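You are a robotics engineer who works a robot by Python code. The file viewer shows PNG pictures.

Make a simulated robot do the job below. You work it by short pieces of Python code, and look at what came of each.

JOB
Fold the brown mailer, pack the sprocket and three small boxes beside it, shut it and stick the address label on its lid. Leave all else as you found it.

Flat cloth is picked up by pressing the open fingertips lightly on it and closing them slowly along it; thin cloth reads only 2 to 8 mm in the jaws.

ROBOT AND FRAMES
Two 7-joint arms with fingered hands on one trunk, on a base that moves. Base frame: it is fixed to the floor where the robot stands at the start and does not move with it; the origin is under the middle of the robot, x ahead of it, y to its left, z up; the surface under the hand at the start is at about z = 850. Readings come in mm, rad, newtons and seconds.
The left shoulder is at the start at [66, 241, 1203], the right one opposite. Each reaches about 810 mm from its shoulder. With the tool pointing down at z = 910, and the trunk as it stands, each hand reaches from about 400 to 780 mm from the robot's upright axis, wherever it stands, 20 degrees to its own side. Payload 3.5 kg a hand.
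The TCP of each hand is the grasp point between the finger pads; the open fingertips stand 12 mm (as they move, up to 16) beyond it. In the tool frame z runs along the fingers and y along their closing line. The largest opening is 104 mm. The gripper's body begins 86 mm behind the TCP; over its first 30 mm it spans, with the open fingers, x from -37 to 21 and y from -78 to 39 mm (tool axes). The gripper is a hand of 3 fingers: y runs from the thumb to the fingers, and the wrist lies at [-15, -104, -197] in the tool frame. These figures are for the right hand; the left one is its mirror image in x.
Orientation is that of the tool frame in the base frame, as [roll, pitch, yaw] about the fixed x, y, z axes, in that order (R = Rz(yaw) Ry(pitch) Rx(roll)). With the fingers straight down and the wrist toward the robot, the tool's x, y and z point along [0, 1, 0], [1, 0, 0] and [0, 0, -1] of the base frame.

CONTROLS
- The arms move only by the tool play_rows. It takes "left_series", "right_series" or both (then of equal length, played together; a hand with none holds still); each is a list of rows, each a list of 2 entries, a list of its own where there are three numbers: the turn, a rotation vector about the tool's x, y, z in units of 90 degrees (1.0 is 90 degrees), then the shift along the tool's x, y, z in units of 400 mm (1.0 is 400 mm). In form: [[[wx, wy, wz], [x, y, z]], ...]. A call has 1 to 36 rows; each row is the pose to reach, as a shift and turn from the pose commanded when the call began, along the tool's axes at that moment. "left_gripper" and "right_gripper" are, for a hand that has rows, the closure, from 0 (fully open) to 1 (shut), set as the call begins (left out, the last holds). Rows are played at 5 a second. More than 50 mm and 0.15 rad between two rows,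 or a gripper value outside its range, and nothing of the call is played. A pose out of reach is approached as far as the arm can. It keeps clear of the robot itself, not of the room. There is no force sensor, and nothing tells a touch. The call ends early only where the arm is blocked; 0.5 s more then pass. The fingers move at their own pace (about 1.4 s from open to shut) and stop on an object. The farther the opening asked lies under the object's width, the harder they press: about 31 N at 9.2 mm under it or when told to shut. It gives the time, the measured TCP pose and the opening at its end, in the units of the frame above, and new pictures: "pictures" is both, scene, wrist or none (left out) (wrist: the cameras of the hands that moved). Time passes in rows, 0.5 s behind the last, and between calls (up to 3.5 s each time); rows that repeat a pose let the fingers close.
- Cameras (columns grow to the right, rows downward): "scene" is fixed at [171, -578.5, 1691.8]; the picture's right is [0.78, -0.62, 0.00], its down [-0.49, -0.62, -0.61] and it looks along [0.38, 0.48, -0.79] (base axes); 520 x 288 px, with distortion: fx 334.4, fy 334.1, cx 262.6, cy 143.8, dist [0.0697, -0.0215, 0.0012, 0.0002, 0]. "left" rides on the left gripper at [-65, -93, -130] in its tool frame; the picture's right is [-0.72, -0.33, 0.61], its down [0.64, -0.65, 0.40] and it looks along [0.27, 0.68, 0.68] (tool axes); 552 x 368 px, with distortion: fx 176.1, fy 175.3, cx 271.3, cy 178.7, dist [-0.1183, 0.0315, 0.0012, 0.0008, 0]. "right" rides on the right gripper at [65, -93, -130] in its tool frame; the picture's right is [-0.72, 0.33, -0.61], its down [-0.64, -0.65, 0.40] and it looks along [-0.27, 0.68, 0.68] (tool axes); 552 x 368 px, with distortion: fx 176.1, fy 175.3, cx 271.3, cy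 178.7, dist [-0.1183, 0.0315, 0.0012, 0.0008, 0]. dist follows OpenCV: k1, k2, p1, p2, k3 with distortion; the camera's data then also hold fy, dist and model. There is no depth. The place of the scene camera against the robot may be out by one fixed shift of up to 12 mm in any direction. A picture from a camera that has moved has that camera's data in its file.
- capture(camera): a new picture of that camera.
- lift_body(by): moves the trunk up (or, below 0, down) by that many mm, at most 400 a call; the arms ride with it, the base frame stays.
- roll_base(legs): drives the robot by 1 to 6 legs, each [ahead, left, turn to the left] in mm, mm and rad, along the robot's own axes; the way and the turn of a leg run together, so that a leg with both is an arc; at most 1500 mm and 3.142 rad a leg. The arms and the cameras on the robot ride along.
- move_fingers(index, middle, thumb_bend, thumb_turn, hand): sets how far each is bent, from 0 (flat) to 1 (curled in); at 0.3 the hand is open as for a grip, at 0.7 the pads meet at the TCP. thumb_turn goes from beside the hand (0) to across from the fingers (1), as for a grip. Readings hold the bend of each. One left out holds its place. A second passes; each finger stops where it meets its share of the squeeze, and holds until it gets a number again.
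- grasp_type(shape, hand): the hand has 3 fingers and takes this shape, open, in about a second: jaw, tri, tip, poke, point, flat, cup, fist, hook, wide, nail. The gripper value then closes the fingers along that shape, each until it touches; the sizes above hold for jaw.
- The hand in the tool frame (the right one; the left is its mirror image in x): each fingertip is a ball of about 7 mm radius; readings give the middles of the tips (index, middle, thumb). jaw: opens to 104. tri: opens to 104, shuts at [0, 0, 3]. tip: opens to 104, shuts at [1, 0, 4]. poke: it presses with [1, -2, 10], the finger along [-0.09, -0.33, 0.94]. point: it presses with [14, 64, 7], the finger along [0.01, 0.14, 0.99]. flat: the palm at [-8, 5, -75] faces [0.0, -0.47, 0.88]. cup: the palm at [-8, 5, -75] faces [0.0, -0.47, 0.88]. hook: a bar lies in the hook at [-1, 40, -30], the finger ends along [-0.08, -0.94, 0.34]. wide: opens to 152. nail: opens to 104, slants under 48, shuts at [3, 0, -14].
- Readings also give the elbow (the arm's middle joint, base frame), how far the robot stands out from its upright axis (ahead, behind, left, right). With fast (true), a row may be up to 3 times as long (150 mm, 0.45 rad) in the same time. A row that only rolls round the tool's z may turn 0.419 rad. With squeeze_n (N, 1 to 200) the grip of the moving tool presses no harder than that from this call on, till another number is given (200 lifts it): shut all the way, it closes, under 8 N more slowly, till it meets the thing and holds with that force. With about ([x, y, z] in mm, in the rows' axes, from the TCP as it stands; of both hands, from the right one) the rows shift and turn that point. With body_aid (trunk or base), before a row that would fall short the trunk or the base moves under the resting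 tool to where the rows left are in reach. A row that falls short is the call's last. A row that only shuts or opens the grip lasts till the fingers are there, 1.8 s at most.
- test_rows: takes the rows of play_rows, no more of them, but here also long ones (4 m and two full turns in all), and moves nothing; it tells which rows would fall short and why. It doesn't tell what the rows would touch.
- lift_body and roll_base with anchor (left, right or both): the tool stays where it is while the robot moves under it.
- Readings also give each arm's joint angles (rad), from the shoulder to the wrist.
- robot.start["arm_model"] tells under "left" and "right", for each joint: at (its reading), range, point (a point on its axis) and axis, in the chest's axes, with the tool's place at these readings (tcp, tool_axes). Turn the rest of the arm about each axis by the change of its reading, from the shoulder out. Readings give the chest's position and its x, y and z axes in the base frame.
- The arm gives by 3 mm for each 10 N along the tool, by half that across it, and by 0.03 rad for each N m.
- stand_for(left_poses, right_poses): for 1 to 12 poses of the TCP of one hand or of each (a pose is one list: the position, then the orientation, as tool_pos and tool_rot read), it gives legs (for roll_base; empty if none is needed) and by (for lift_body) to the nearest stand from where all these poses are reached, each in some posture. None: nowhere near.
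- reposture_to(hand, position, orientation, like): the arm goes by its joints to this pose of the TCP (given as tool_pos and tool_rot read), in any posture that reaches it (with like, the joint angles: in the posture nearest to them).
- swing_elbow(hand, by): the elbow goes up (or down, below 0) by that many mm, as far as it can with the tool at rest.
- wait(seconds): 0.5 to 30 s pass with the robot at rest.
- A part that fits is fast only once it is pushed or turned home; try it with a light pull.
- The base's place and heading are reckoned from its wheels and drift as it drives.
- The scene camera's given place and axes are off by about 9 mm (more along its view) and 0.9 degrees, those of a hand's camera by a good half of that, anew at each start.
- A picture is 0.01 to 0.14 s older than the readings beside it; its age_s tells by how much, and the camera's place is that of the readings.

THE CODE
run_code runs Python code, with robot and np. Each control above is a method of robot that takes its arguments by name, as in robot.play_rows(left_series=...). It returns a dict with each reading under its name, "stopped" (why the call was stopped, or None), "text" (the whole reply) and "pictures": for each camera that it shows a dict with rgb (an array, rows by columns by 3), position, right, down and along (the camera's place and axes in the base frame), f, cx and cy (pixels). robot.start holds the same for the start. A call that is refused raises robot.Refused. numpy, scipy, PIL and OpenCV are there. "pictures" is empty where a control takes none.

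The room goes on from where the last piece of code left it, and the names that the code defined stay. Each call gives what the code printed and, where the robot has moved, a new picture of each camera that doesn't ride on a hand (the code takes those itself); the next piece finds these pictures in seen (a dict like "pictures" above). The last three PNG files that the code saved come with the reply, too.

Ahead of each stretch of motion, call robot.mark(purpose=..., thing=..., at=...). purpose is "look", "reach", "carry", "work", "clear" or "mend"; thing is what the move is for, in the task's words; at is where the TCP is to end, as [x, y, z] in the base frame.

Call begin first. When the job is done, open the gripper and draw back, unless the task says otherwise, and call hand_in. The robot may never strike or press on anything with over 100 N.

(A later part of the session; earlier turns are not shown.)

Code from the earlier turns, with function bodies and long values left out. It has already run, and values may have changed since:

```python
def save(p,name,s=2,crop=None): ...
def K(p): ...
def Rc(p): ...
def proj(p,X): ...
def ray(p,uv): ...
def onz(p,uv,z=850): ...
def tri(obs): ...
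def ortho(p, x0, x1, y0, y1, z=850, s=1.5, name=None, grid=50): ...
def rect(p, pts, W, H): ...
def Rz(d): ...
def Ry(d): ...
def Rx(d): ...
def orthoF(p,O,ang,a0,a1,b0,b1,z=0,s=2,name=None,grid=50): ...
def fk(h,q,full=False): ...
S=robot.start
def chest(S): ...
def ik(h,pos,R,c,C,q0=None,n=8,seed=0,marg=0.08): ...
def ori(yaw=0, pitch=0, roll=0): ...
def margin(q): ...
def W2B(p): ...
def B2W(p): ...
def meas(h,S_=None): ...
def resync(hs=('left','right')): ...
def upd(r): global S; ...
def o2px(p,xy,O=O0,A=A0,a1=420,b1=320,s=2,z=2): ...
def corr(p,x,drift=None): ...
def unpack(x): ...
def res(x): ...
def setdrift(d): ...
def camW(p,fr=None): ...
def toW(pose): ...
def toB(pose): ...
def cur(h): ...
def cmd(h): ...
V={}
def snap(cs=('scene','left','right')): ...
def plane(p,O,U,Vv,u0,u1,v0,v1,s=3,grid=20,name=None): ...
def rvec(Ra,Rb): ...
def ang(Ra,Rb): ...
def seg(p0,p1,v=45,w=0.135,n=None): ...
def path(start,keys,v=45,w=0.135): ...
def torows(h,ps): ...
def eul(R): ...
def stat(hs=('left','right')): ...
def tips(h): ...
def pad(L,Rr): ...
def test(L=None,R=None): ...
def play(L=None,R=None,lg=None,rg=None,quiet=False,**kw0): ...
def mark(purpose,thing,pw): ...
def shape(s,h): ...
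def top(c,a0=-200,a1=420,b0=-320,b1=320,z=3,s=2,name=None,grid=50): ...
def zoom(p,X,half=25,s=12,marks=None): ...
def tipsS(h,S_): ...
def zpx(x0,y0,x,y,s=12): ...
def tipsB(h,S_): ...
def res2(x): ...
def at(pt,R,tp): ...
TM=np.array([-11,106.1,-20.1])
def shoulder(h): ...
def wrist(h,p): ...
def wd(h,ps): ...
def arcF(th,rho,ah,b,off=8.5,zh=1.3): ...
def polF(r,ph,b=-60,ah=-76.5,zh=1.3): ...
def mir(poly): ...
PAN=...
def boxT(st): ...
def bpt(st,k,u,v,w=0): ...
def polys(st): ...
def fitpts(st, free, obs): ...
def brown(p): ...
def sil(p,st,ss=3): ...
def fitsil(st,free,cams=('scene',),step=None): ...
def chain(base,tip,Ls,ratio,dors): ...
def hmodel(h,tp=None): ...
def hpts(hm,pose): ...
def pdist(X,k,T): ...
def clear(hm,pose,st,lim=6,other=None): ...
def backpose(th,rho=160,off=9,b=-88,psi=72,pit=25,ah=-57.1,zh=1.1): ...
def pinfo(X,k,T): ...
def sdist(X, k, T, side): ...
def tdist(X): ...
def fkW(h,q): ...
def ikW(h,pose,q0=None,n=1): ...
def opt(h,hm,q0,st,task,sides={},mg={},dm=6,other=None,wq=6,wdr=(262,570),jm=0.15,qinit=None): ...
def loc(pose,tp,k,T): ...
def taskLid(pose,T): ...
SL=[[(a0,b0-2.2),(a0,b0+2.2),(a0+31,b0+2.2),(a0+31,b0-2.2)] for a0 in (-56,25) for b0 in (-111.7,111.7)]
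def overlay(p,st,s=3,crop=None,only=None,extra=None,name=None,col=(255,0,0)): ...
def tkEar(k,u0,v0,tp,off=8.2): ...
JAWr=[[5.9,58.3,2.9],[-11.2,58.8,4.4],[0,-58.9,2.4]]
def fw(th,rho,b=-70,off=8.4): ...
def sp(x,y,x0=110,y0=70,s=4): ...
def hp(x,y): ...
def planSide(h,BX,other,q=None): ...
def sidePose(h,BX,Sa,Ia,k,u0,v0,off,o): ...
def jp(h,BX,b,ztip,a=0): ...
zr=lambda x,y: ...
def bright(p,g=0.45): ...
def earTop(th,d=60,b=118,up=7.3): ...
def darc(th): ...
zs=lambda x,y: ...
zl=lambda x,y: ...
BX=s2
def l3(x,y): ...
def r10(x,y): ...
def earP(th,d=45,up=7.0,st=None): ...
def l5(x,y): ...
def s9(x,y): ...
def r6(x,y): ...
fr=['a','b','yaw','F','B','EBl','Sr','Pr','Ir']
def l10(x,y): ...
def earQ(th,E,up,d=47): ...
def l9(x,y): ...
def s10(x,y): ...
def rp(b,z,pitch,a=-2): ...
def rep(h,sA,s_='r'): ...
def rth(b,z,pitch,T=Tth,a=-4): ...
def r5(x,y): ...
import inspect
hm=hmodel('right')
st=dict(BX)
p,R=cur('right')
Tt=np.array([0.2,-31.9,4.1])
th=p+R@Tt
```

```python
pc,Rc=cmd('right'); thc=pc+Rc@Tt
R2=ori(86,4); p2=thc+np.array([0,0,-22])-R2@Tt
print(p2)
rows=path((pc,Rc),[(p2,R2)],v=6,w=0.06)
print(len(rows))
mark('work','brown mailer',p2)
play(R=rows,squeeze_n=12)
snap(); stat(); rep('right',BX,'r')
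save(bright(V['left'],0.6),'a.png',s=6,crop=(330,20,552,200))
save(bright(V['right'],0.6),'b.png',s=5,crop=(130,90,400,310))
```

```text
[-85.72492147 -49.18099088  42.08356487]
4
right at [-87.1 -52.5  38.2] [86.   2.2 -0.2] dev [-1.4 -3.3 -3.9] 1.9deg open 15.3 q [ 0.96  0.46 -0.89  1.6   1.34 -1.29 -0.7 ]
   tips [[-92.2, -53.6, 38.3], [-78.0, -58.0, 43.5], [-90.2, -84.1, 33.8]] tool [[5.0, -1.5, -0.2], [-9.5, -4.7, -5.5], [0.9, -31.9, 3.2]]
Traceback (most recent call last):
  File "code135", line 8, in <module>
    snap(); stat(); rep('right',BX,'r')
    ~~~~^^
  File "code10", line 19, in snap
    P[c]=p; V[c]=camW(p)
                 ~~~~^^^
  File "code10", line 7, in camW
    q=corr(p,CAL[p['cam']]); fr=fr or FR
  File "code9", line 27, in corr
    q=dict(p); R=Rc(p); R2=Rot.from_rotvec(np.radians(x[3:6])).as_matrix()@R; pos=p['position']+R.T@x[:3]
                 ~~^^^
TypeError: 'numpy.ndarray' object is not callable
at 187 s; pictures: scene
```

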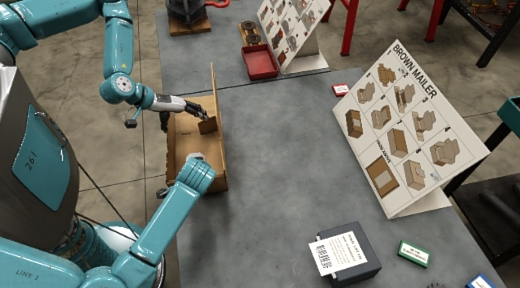

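```python
def Rc(p): return np.array([p['right'],p['down'],p['along']])
import types, dis, builtins
used={}
def gl(co):
    s=set(i.argval for i in dis.get_instructions(co) if i.opname in('LOAD_GLOBAL',))
    for c_ in co.co_consts:
        if isinstance(c_,types.CodeType): s|=gl(c_)
    return s
FN={k:v for k,v in globals().items() if isinstance(v,types.FunctionType) and v.__globals__ is globals()}
for k,v in FN.items():
    for n_ in gl(v.__code__):
        if not hasattr(builtins,n_): used.setdefault(n_,[]).append(k)
print(sorted(FN))
print({n_:(type(globals().get(n_)).__name__,u_[:3]) for n_,u_ in used.items() if n_ not in FN})
snap(); stat(); rep('right',BX,'r')
save(bright(V['left'],0.6),'a.png',s=6,crop=(330,20,552,200))
save(bright(V['right'],0.6),'b.png',s=5,crop=(130,90,400,310))
```

```text
['B2W', 'K', 'Rc', 'Rx', 'Ry', 'Rz', 'W2B', '_ov', 'ang', 'arcF', 'at', 'backpose', 'boxT', 'bpt', 'bright', 'brown', 'camW', 'chain', 'chest', 'clear', 'cmd', 'corr', 'cur', 'darc', 'earP', 'earQ', 'earTop', 'eul', 'f', 'fitpts', 'fitsil', 'fk', 'fkW', 'fw', 'gl', 'hmodel', 'hp', 'hpts', 'ik', 'ikW', 'jp', 'l10', 'l3', 'l5', 'l9', 'loc', 'm', 'margin', 'mark', 'meas', 'mir', 'o2px', 'onz', 'opt', 'ori', 'ortho', 'orthoF', 'overlay', 'pad', 'path', 'pdist', 'pinfo', 'planSide', 'plane', 'play', 'polF', 'polys', 'proj', 'r10', 'r5', 'r6', 'ray', 'rect', 'rep', 'res', 'res2', 'resync', 'rp', 'rth', 'rvec', 's10', 's9', 'save', 'sdist', 'seg', 'setdrift', 'shape', 'shoulder', 'sidePose', 'sil', 'snap', 'sp', 'stat', 'taskLid', 'tdist', 'test', 'tips', 'tipsB', 'tipsS', 'tk', 'tkEar', 'toB', 'toW', 'top', 'torows', 'tri', 'unpack', 'upd', 'wd', 'wrist', 'zl', 'zoom', 'zpx', 'zr', 'zs']
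{'Image': ('module', ['save', 'ortho', 'orthoF']), 'np': ('module', ['K', 'Rc', 'proj']), 'cv2': ('module', ['ray', 'ortho', 'rect']), 'Rot': ('type', ['Rz', 'Ry', 'Rx']), 'AM': ('dict', ['fk', 'ik', 'shoulder']), 'RD': ('ndarray', ['ori', 'eul']), 'rg': ('ndarray', ['margin']), 'FR': ('dict', ['W2B', 'B2W', 'snap']), 'S': ('dict', ['meas', 'upd', 'snap']), 'CMD': ('dict', ['resync', 'cmd', 'torows']), 'P': ('dict', ['snap']), 'V': ('dict', ['snap', 'top', 'fitsil']), 'robot': ('Robot', ['snap', 'test', 'play']), 'LOG': ('list', ['snap']), 'O0': ('ndarray', ['corr', 'setdrift', 'res2']), 'flat': ('list', ['unpack']), 'ci': ('dict', ['res', 'res2']), 'OBS': ('list', ['res']), 'OT': ('ndarray', ['setdrift', 'camW']), 'AT': ('float64', ['setdrift', 'camW']), 'CAL': ('dict', ['camW']), 'TOBS': ('list', ['res2']), 'PAN': ('dict', ['boxT', 'polys', 'pdist']), 'ZH': ('float', ['boxT']), 'SL': ('list', ['overlay']), 'least_squares': ('function', ['fitpts', 'opt']), 'brentq': ('function', ['chain']), 'EDGE': ('float', ['clear', 'tdist']), 'TM': ('ndarray', ['backpose', 'taskLid', 'fw']), 'QR': ('ndarray', ['opt']), 'JL': ('ndarray', ['tk']), 'v0': ('int', ['tk']), 'o': ('tuple', ['tk']), 'off': ('ndarray', ['tk']), 'BX': ('dict', ['fw', 'earTop', 'earP']), 'RF': ('ndarray', ['fw']), 'hRj': ('tuple', ['planSide']), 'JAWr': ('list', ['planSide', 'sidePose']), 'JAWl': ('list', ['planSide', 'sidePose']), 'hLj': ('tuple', ['planSide']), 'Rb': ('ndarray', ['darc', 'rp', 'rth']), 'dis': ('module', ['gl']), 'types': ('module', ['gl'])}
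left at [-108.2  136.1   70.4] [ 7.2  8.4 -0.7] dev [3.6 0.7 9.1] 2.5deg open 110.6 q [ 1.75  0.6  -2.04  2.27  0.55 -1.49  2.02]
   tips [[-36.2, 138.5, 84.9], [-34.9, 153.1, 79.6], [-159.9, 135.8, 61.1]] tool [[-6.9, 73.1, -3.8], [7.5, 75.4, 1.7], [6.3, -52.1, 1.6]]
right at [-87.1 -52.5  38.2] [86.   2.2 -0.2] dev [-1.4 -3.3 -3.9] 1.9deg open 15.3 q [ 0.96  0.46 -0.89  1.6   1.34 -1.29 -0.7 ]
   tips [[-92.2, -53.6, 38.3], [-78.0, -58.0, 43.5], [-90.2, -84.1, 33.8]] tool [[5.0, -1.5, -0.2], [-9.5, -4.7, -5.5], [0.9, -31.9, 3.2]]
[array([ -6.2, -99.2,  37.2]), array([  -6.2, -250.9,   19.6]), array([  -6.2, -153.9,   21.2])]
[array([   8.3, -102.5,   42.4]), array([   8.3, -244.8,   18.4]), array([   8.3, -159.3,   18.3])]
[array([  -1.8, -129.4,   32.7]), array([  -1.8, -233.1,   44.5]), array([  -1.8, -151.4,   -9.2])]
[[0.0, -123.2, 78.8], [0.0, -117.0, 83.9], [0.0, -64.8, 30.0]]
at 187 s; pictures: a.png, b.png
```

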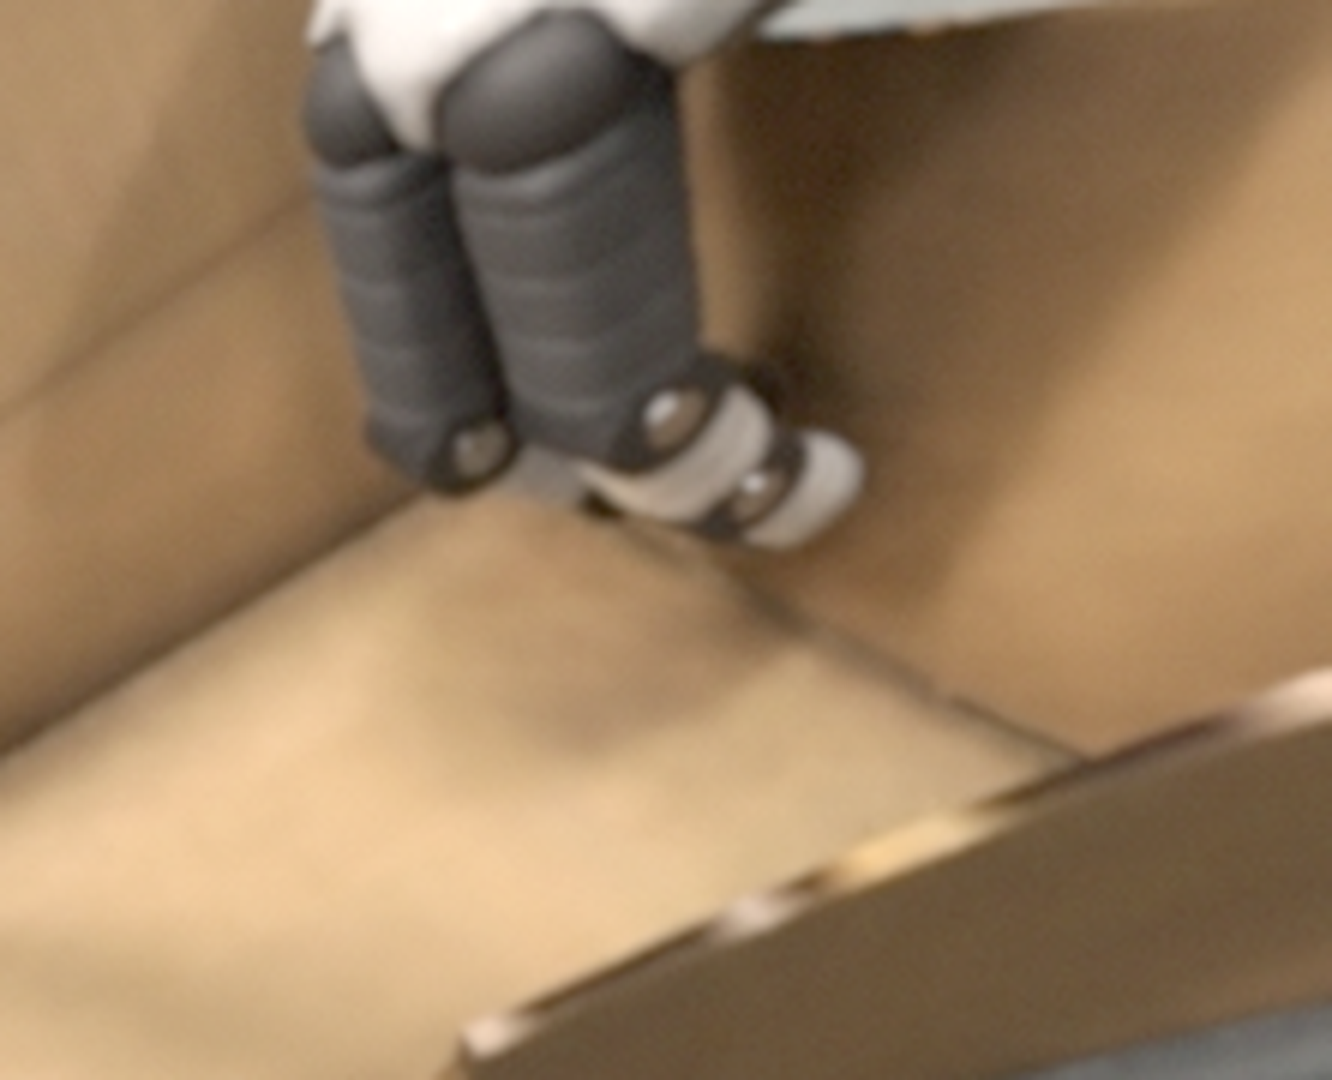

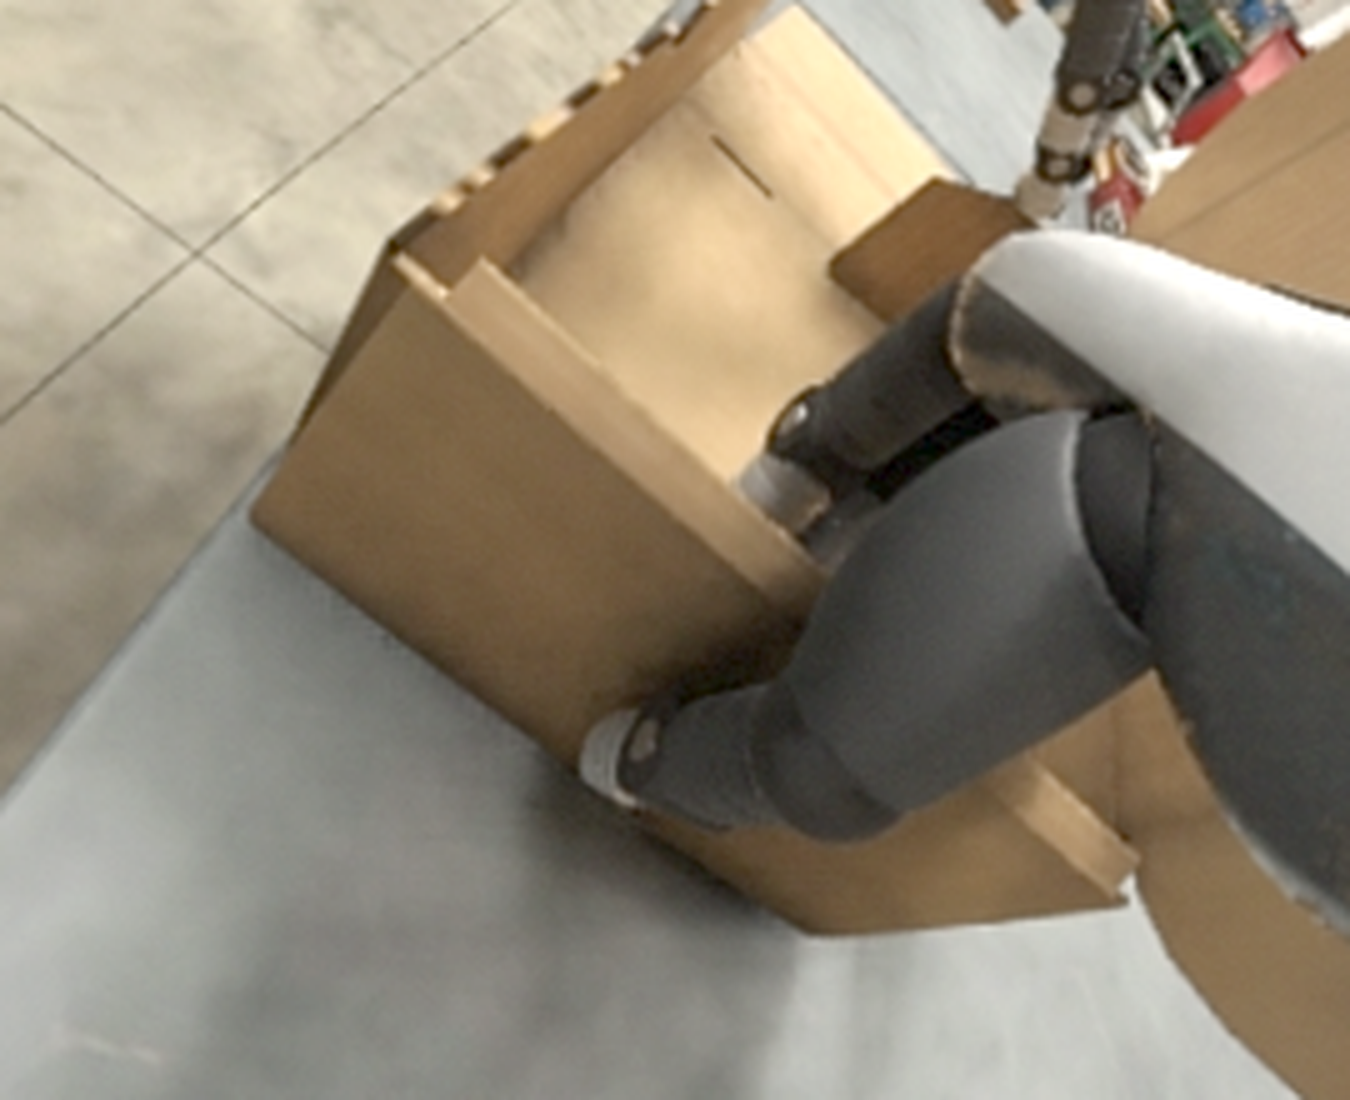

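```python
mark('work','brown mailer',cur('right')[0])
pC,RC=cmd('right')
play(R=[(pC+np.array([0,1.0,0]),RC)],squeeze_n=40)
r=robot.move_fingers(index=0.84,middle=0.84,hand='right'); upd(r)
print(r['right_bend'],r['right_opening'])
snap(); stat(); rep('right',BX,'r')
save(bright(V['left'],0.6),'a.png',s=6,crop=(330,20,552,200))
save(bright(V['right'],0.6),'b.png',s=5,crop=(130,90,400,310))
```

```text
right at [-85.9 -49.5  37.1] [85.9  2.2 -0.2] dev [-0.1 -1.3 -5. ] 1.8deg open 15.3 q [ 0.96  0.45 -0.89  1.6   1.33 -1.29 -0.69]
   tips [[-90.9, -50.7, 37.2], [-76.7, -55.1, 42.4], [-89.0, -81.1, 32.7]] tool [[5.0, -1.5, -0.2], [-9.5, -4.7, -5.5], [0.9, -31.9, 3.2]]
[0.77, 0.78, 0.57, 1.0] 12.6
left at [-108.7  135.7   69.4] [ 7.2  8.2 -0.6] dev [3.2 0.2 8.1] 2.3deg open 110.0 q [ 1.75  0.6  -2.04  2.27  0.56 -1.49  2.02]
   tips [[-36.6, 138.0, 83.7], [-33.7, 155.0, 77.5], [-159.0, 135.8, 59.7]] tool [[-6.9, 73.1, -3.8], [9.7, 77.2, 2.9], [6.5, -50.8, 2.4]]
right at [-87.3 -49.9  35.5] [85.8  2.   0.1] dev [-1.6 -1.8 -6.6] 2.0deg open 12.6 q [ 0.96  0.45 -0.9   1.6   1.33 -1.29 -0.69]
   tips [[-92.4, -57.8, 41.7], [-78.0, -58.8, 45.1], [-90.0, -83.1, 30.8]] tool [[4.5, -8.0, -6.5], [-9.9, -7.8, -9.9], [0.3, -33.4, 3.5]]
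[array([  -6.1, -103.4,   40.6]), array([  -6.1, -245.5,   20.3]), array([  -6.1, -157.6,   17.3])]
[array([   8.3, -103.3,   44. ]), array([   8.3, -243.2,   17.8]), array([   8.3, -160.9,   17.6])]
[array([  -1.8, -128.4,   29.7]), array([  -1.8, -235.9,   45.8]), array([  -1.8, -148.4,   -8.4])]
[[0.0, -123.2, 78.8], [0.0, -117.0, 83.9], [0.0, -64.8, 30.0]]
at 190 s; pictures: scene, a.png, b.png
```

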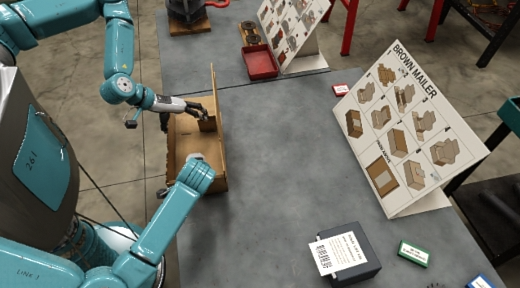

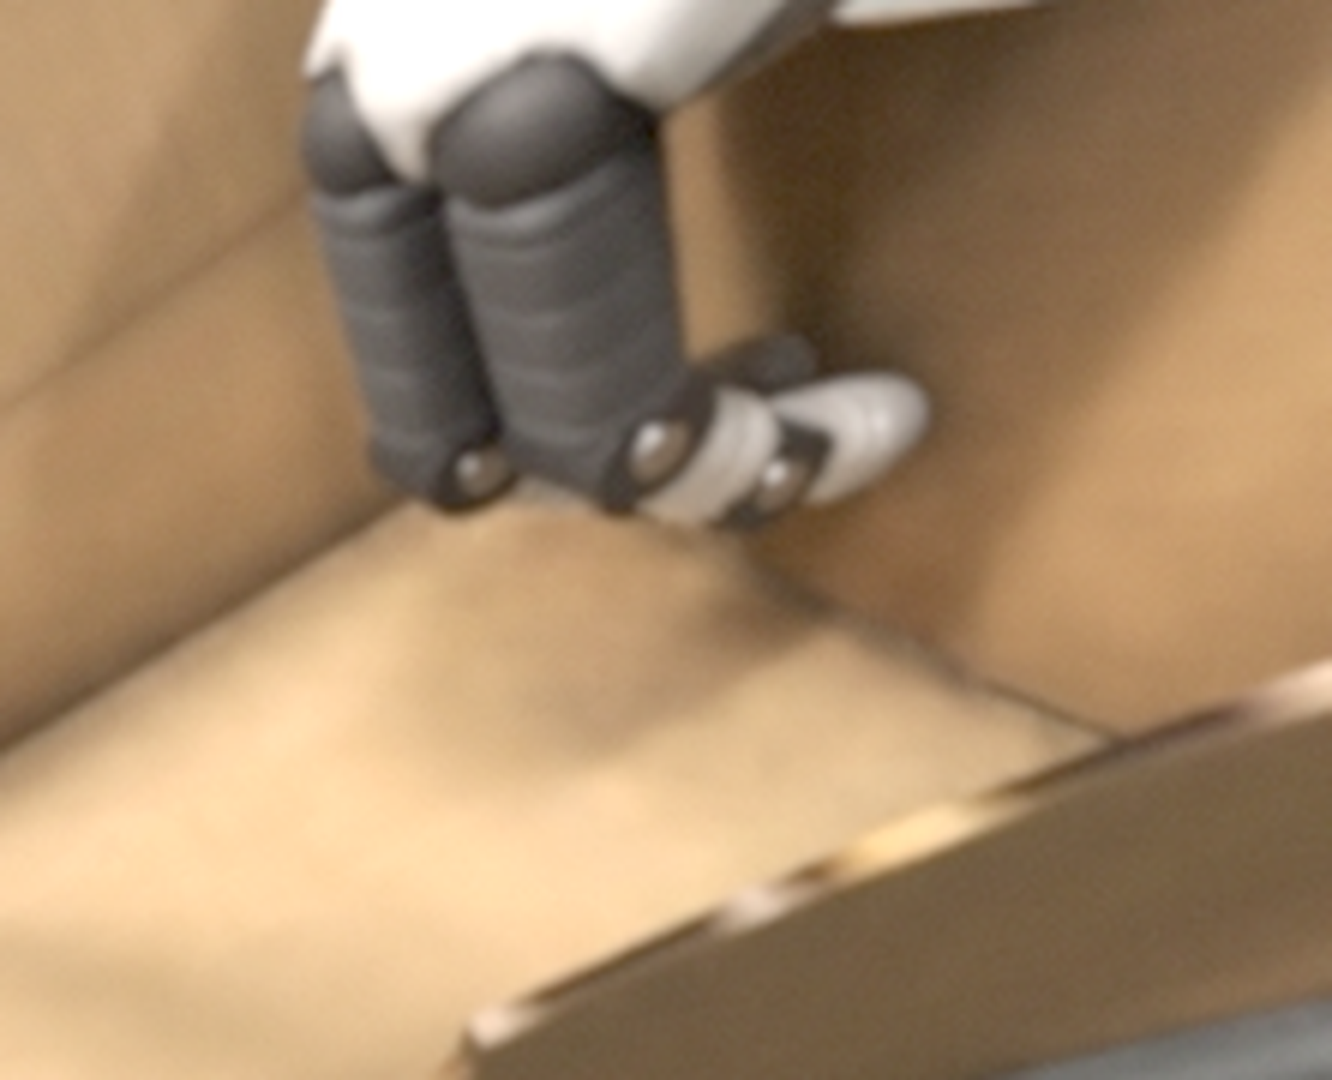

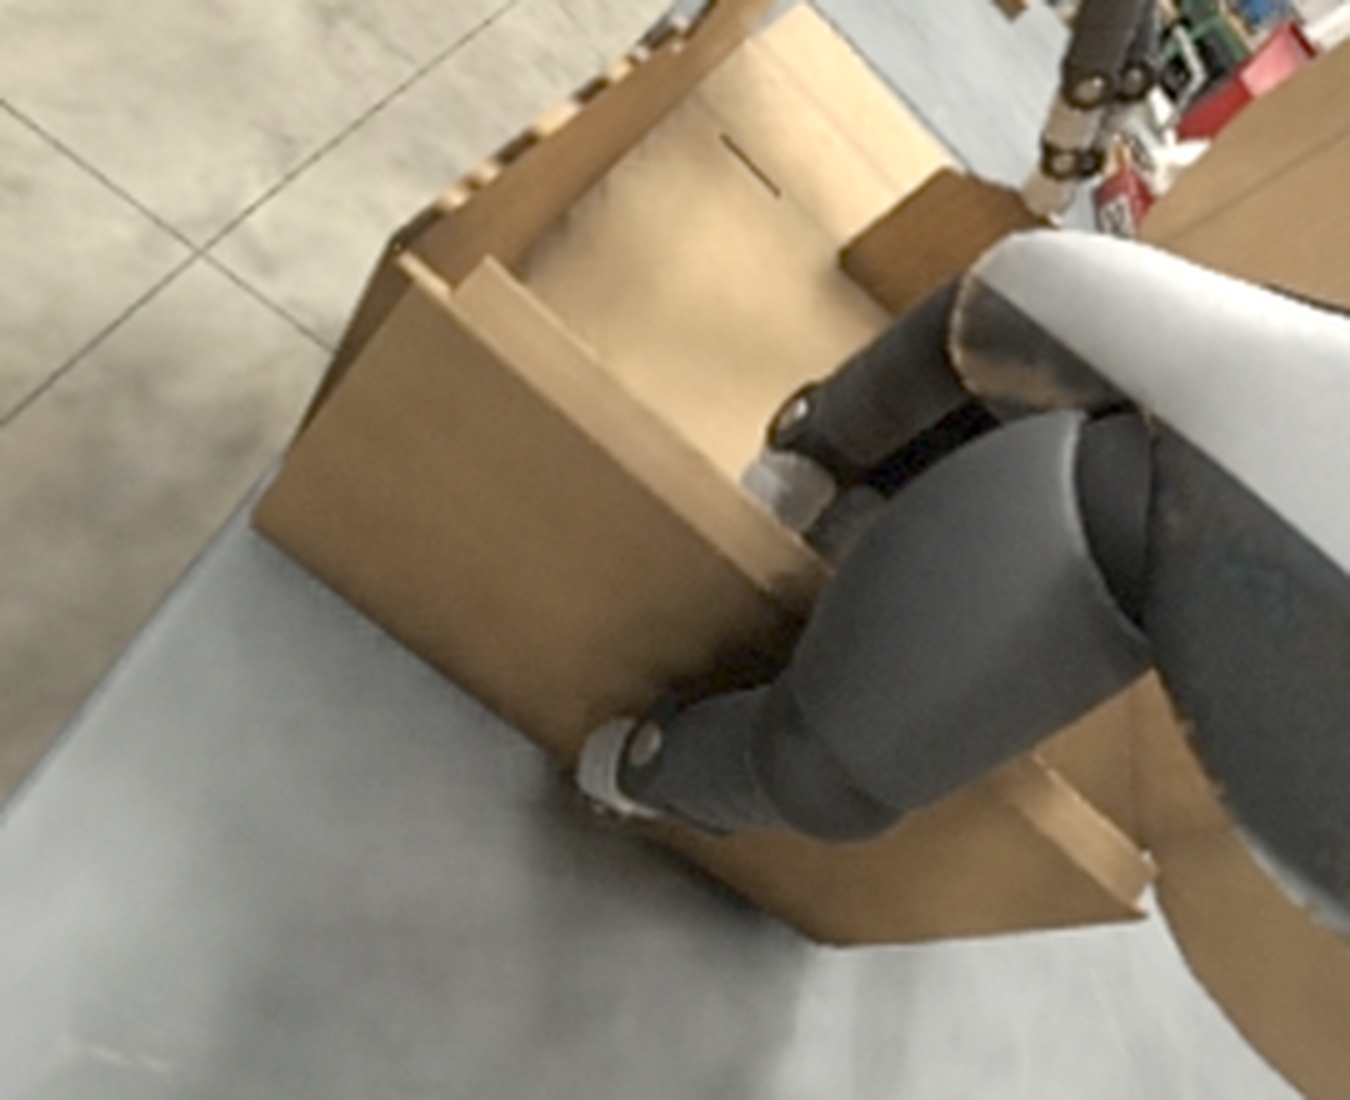

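```python
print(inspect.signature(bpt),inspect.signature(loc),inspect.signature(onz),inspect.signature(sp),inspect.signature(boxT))
print(fr if 'fr' in globals() else None)
for k,v in PAN.items(): print(k,v)
print(SL)
st=dict(BX); st.update(Sr=89,Pr=75,Ir=101,a=-77.5)
overlay(bright(V['right'],0.6),st,s=5,crop=(130,90,400,310),name='b.png')
overlay(bright(V['left'],0.6),st,s=4,crop=(200,0,552,320),name='c.png')
```

```text
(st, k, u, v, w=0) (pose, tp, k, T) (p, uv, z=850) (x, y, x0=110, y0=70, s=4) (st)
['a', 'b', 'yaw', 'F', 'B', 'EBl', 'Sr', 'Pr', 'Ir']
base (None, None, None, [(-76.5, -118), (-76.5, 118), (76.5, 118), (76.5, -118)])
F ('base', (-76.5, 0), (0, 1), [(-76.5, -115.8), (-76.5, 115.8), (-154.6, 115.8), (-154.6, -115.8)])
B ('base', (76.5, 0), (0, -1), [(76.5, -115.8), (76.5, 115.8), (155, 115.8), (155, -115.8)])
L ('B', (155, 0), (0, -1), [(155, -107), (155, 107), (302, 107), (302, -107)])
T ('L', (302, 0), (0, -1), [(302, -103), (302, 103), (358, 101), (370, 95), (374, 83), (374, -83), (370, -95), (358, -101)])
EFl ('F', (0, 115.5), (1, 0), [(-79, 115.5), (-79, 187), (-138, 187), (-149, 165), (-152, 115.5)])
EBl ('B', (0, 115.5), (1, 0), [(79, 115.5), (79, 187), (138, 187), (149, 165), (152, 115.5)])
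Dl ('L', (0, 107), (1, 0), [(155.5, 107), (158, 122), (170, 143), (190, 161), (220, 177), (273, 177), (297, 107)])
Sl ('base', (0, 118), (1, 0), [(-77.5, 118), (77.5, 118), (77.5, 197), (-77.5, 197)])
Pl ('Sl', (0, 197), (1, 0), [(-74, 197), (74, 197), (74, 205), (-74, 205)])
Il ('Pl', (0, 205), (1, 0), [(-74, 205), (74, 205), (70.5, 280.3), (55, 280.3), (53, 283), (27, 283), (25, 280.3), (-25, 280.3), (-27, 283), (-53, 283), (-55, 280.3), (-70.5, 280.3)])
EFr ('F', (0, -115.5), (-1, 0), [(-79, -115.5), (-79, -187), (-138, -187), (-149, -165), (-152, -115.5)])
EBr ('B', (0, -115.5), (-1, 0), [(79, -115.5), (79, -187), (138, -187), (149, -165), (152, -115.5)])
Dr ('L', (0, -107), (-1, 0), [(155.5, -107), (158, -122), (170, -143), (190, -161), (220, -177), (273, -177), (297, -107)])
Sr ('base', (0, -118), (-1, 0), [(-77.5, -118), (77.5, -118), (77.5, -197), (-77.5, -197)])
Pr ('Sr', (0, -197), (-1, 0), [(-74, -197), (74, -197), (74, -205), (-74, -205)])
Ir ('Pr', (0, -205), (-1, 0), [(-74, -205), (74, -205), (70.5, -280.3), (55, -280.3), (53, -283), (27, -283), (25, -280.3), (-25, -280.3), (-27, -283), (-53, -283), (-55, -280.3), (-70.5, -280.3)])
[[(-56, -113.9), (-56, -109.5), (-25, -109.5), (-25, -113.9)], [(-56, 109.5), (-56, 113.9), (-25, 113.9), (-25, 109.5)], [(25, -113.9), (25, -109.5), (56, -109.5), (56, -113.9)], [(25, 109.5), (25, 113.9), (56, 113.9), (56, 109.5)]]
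at 190 s; pictures: b.png, c.png
```

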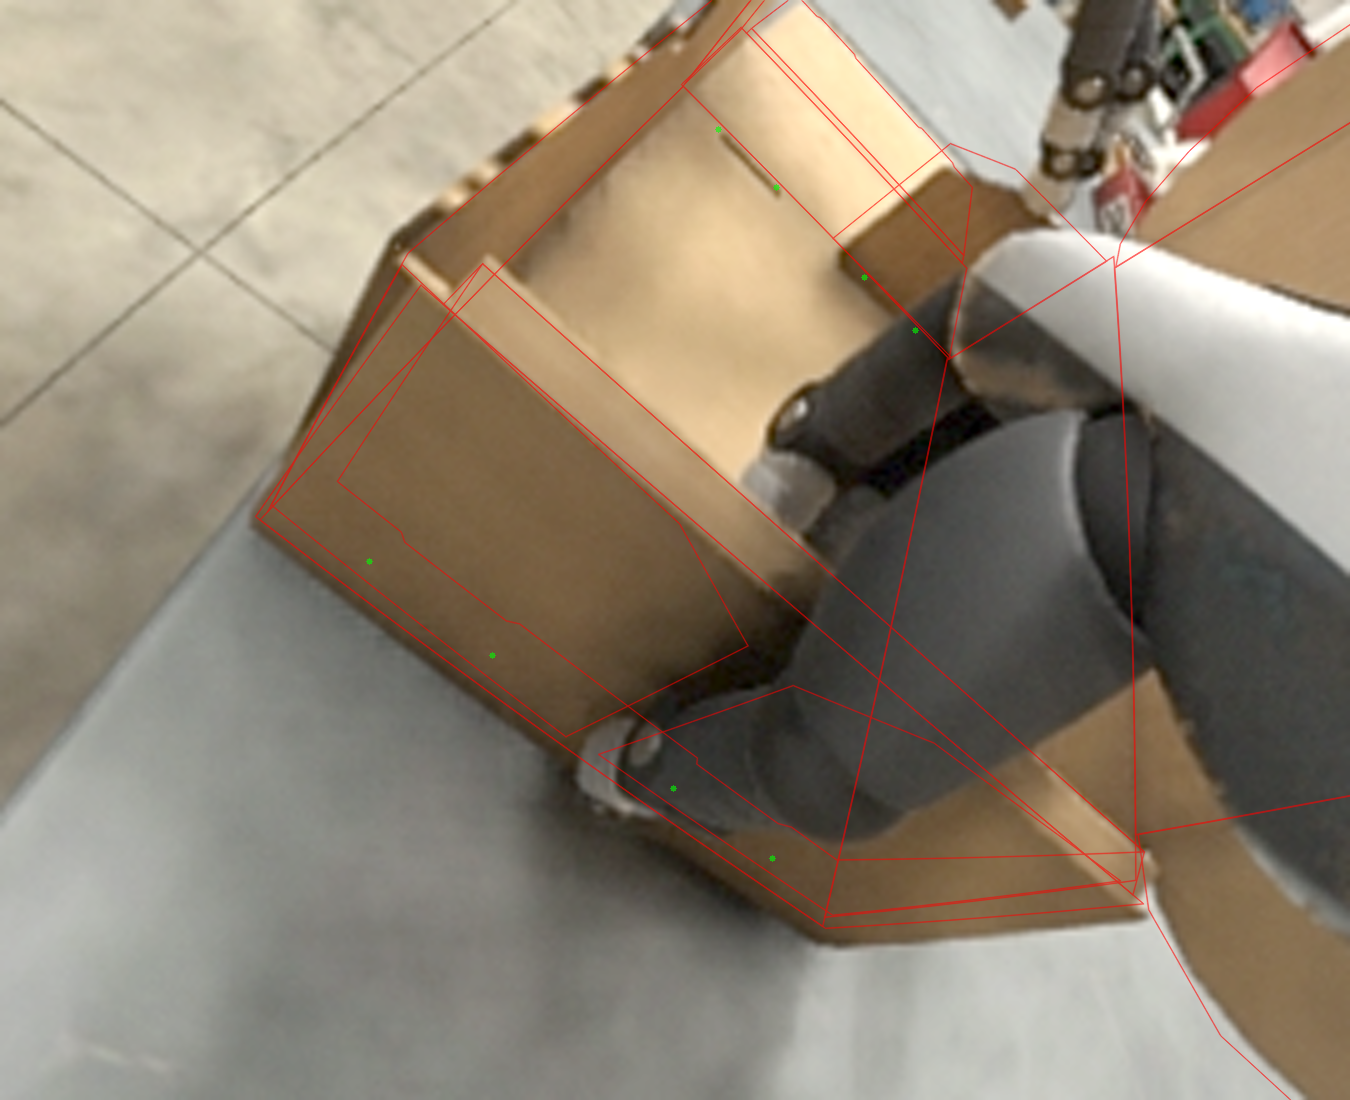

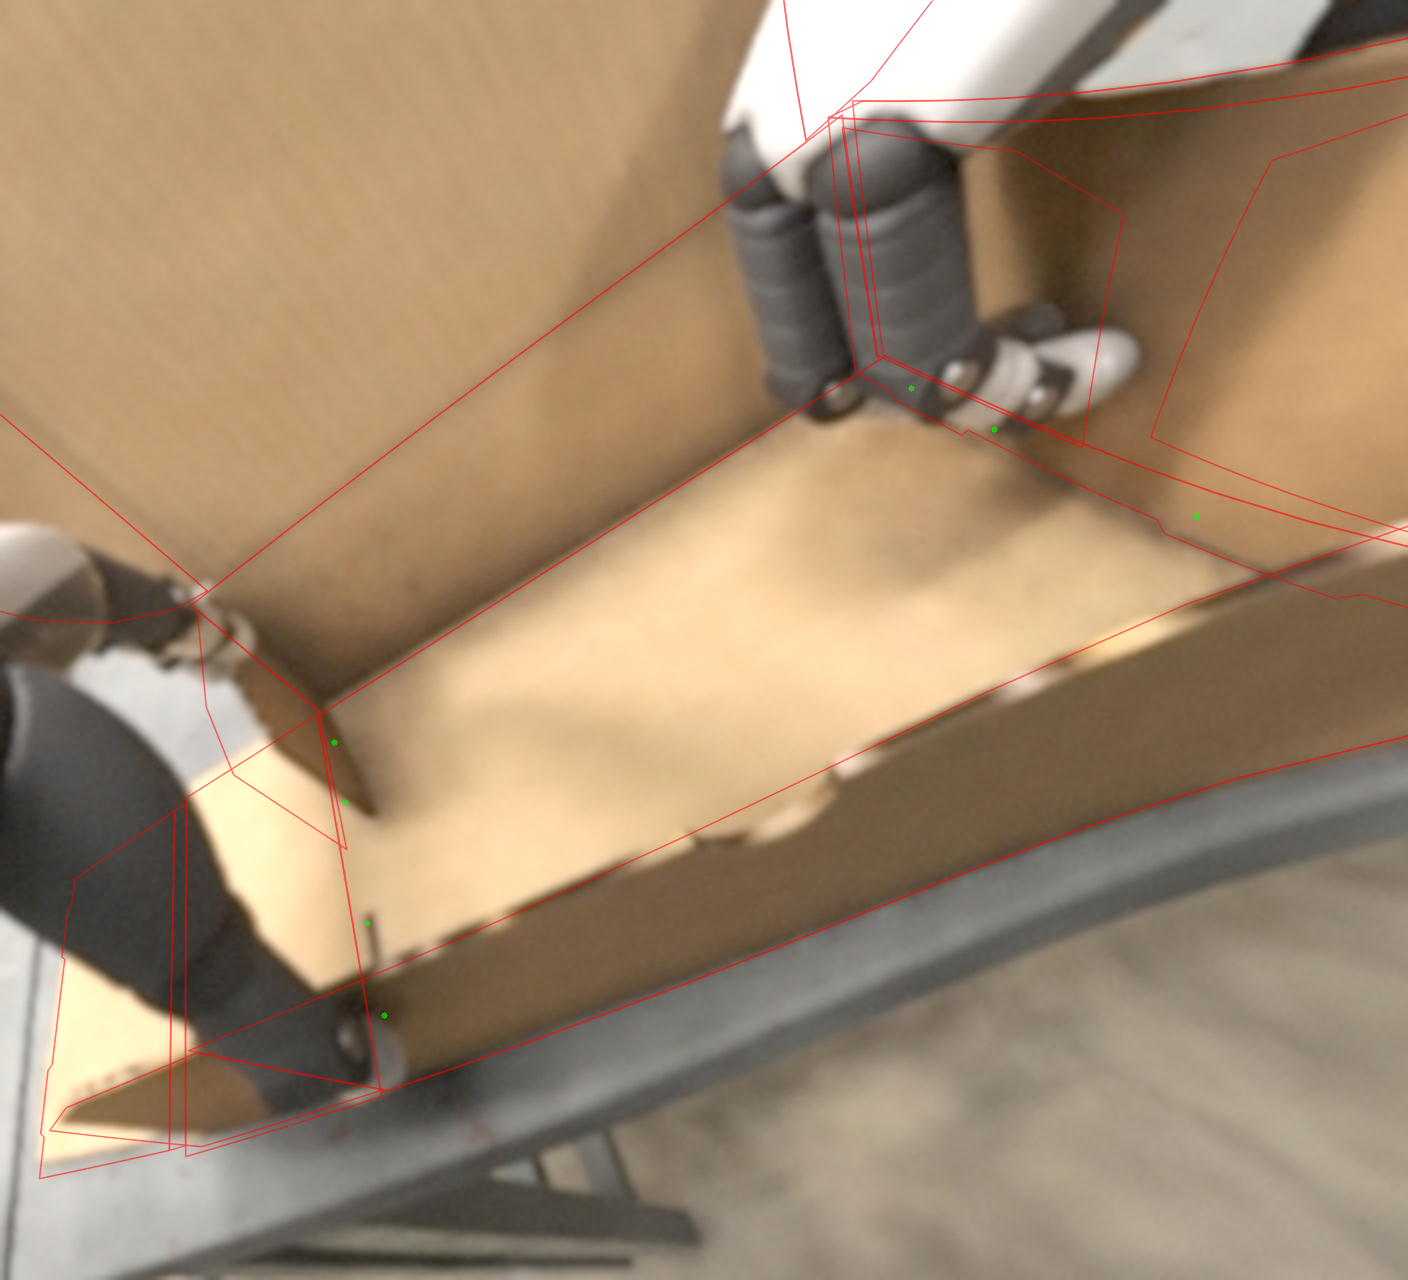

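```python
print({k:S[k] for k in S if 'bend' in k or 'shape' in k or 'opening' in k})
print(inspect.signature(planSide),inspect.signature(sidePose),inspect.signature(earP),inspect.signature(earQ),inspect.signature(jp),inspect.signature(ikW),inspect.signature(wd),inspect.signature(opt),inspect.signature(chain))
R5=lambda x,y:(130+x/5,90+y/5)
L4=lambda x,y:(200+x/4,y/4)
obs=[('right','Sr',-77.5,-118,R5(252,520)),('right','Sr',77.5,-118,R5(822,943)),('right','Sr',-77.5,-197,R5(405,268)),('right','Sr',77.5,-197,R5(1146,912)),
('right','F',-154.6,-115.8,R5(397,240)),('right','base',-56,111.7,R5(723,135)),('right','base',-25,111.7,R5(780,194)),
('left','base',-25,111.7,L4(371,912)),('left','base',76.5,115.8,L4(325,708)),('right','EBl',79,187,R5(842,260)),('left','EBl',79,187,L4(377,815)),('right','EBl',138,187,R5(948,168))]
st=dict(BX); st.update(Sr=89,Pr=75,Ir=101,a=-77.5,EBl=105)
try:
    o_=fitpts(st,['a','b','yaw','F','EBl','Sr'],obs); print(o_)
except Exception as e:
    print('err',e)
    obs=[(V[c_],*r_) for c_,*r_ in obs]
    o_=fitpts(st,['a','b','yaw','F','EBl','Sr'],obs); print(o_)
```

```text
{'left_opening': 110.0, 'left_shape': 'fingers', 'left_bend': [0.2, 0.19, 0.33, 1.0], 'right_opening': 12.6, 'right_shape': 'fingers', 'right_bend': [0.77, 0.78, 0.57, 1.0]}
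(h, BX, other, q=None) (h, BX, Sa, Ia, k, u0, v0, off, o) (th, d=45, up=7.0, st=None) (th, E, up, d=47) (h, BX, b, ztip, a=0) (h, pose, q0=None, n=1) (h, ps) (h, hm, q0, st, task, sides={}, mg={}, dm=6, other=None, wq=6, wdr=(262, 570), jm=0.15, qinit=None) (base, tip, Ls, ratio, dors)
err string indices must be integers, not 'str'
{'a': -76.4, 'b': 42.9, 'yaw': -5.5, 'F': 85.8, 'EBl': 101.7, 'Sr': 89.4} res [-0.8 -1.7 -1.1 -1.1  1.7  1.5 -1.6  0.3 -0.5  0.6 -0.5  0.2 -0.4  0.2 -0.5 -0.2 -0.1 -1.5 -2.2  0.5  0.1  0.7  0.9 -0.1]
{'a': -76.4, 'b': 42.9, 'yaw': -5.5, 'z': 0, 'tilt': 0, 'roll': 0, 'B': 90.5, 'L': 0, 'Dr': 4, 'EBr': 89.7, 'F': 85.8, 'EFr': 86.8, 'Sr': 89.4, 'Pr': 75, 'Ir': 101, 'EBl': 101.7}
at 190 s; pictures: none, as the robot has not moved
```

```python
BX.update(o_); BX.update(Pr=70,Ir=106)
print(JAWr)
def jawtips(op,h='right'):
    f_=op/104; s_=1 if h=='right' else -1
    return np.array([[6*s_,7+52*f_,4.5],[-11*s_,7+52*f_,4.5],[0,-8-52*f_,3]])
print(S['right_fingertips'] if 'right_fingertips' in S else '')
thb=tips('right')[2]
Tj=jawtips(15.6)
for z_,pit in ((22,0),(22,3),(20,2)):
    R2=ori(84.5,pit); p2=thb-R2@Tj[2]; p2[2]=z_
    try: hmj=hmodel('right',Tj)
    except Exception as e: print(e); break
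    print(z_,pit,p2.round(1),clear(hmj,(p2,R2),BX,lim=8), wd('right',[(p2,R2)]))
```

```text
[[5.9, 58.3, 2.9], [-11.2, 58.8, 4.4], [0, -58.9, 2.4]]
[[4.5, -8.0, -6.5], [-9.9, -7.8, -9.9], [0.3, -33.4, 3.5]]
22 0 [-88.5 -67.4  22. ] {'thb-EFr': 2, 'thbTip-EFr': 0, 'thb-EBr': 7, 'thbTip-EBr': 4, 'thb-Sr': 3, 'thbTip-Sr': 0, 'thb-Pr': 7, 'idx-Ir': 5, 'idxTip-Ir': 2, 'mid-Ir': 6, 'midTip-Ir': 2} [443]
22 3 [-88.5 -67.5  22. ] {'thb-EFr': 3, 'thbTip-EFr': 0, 'thb-EBr': 7, 'thbTip-EBr': 4, 'thb-Sr': 3, 'thbTip-Sr': 0, 'idx-Ir': 5, 'idxTip-Ir': 2, 'mid-Ir': 6, 'midTip-Ir': 2} [443]
20 2 [-88.5 -67.5  20. ] {'idxTip-base': 7, 'midTip-base': 7, 'thb-EFr': 2, 'thbTip-EFr': 0, 'thb-EBr': 7, 'thbTip-EBr': 4, 'thb-Sr': 3, 'thbTip-Sr': 0, 'idx-Ir': 5, 'idxTip-Ir': 2, 'mid-Ir': 6, 'midTip-Ir': 2} [444]
at 190 s; pictures: none, as the robot has not moved
```

```python
pC,RC=cmd('right')
tgt=np.array([-88.5,-67.4,22])-np.array([-1,-2.5,-4.0]); R2=ori(84.5,2.6)
mark('work','brown mailer',tgt)
d_=tgt-pC
rows=[(pC+d_*np.array([.4,.45,.1]),RC),(pC+d_*np.array([.8,.85,.45]),R2),(tgt,R2)]
play(R=rows,rg=0.85,squeeze_n=40)
snap()
save(bright(V['left'],0.6),'c.png',s=6,crop=(330,20,552,200))
play(R=[(tgt,R2)],rg=1.0)
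snap(); stat(); rep('right',BX,'r'); print(S['left_bend'])
save(bright(V['left'],0.6),'a.png',s=6,crop=(330,20,552,200))
save(bright(V['right'],0.6),'b.png',s=5,crop=(130,90,400,310))
```

```text
right at [-89.5 -67.8  20.5] [84.4  0.9 -0.1] dev [-2.  -2.9 -5.5] 1.7deg open 15.0 q [ 0.92  0.49 -0.89  1.62  1.31 -1.27 -0.7 ]
   tips [[-94.0, -50.2, 16.1], [-77.0, -52.4, 16.9], [-90.5, -78.1, 17.8]] tool [[6.2, 17.0, 4.7], [-10.9, 16.5, 3.9], [0.0, -10.3, 2.5]]
right at [-88.8 -67.9  19.3] [84.3  0.8  0. ] dev [-1.3 -3.  -6.7] 1.8deg open 7.3 q [ 0.92  0.49 -0.9   1.62  1.31 -1.27 -0.69]
   tips [[-96.9, -55.6, 17.1], [-77.9, -57.3, 16.4], [-91.3, -74.4, 16.6]] tool [[9.3, 11.4, 2.4], [-9.8, 11.6, 3.1], [1.8, -6.8, 2.6]]
left at [-110.   135.2   67.1] [ 7.1  7.7 -0.6] dev [ 1.8 -0.2  5.8] 1.8deg open 108.8 q [ 1.75  0.6  -2.04  2.27  0.56 -1.48  2.02]
   tips [[-38.9, 135.4, 81.1], [-33.0, 158.3, 79.9], [-159.4, 134.8, 58.4]] tool [[-8.7, 71.8, -4.4], [13.3, 80.3, -2.3], [5.8, -49.8, 2.0]]
right at [-88.8 -67.9  19.3] [84.3  0.8  0. ] dev [-1.3 -3.  -6.7] 1.8deg open 7.3 q [ 0.92  0.49 -0.9   1.62  1.31 -1.27 -0.69]
   tips [[-96.9, -55.6, 17.1], [-77.9, -57.3, 16.4], [-91.3, -74.4, 16.6]] tool [[9.3, 11.4, 2.4], [-9.8, 11.6, 3.1], [1.8, -6.8, 2.6]]
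[array([ -11., -100.,   16.]), array([ -11. , -271.5,   -6. ]), array([ -11. , -133.8,   18.2])]
[array([  8.1, -99.9,  15.3]), array([   8.1, -272.2,   -6.1]), array([   8.1, -133.1,   18.3])]
[array([  -3.6, -118.2,   15.5]), array([  -3.6, -270.5,   12.2]), array([  -3.6, -133.5,   -0. ])]
[[-0.0, -118.8, 79.0], [-0.0, -111.3, 81.8], [-0.0, -105.3, 7.1]]
[0.2, 0.18, 0.25, 1.0]
at 194 s; pictures: scene, c.png, a.png, b.png
```

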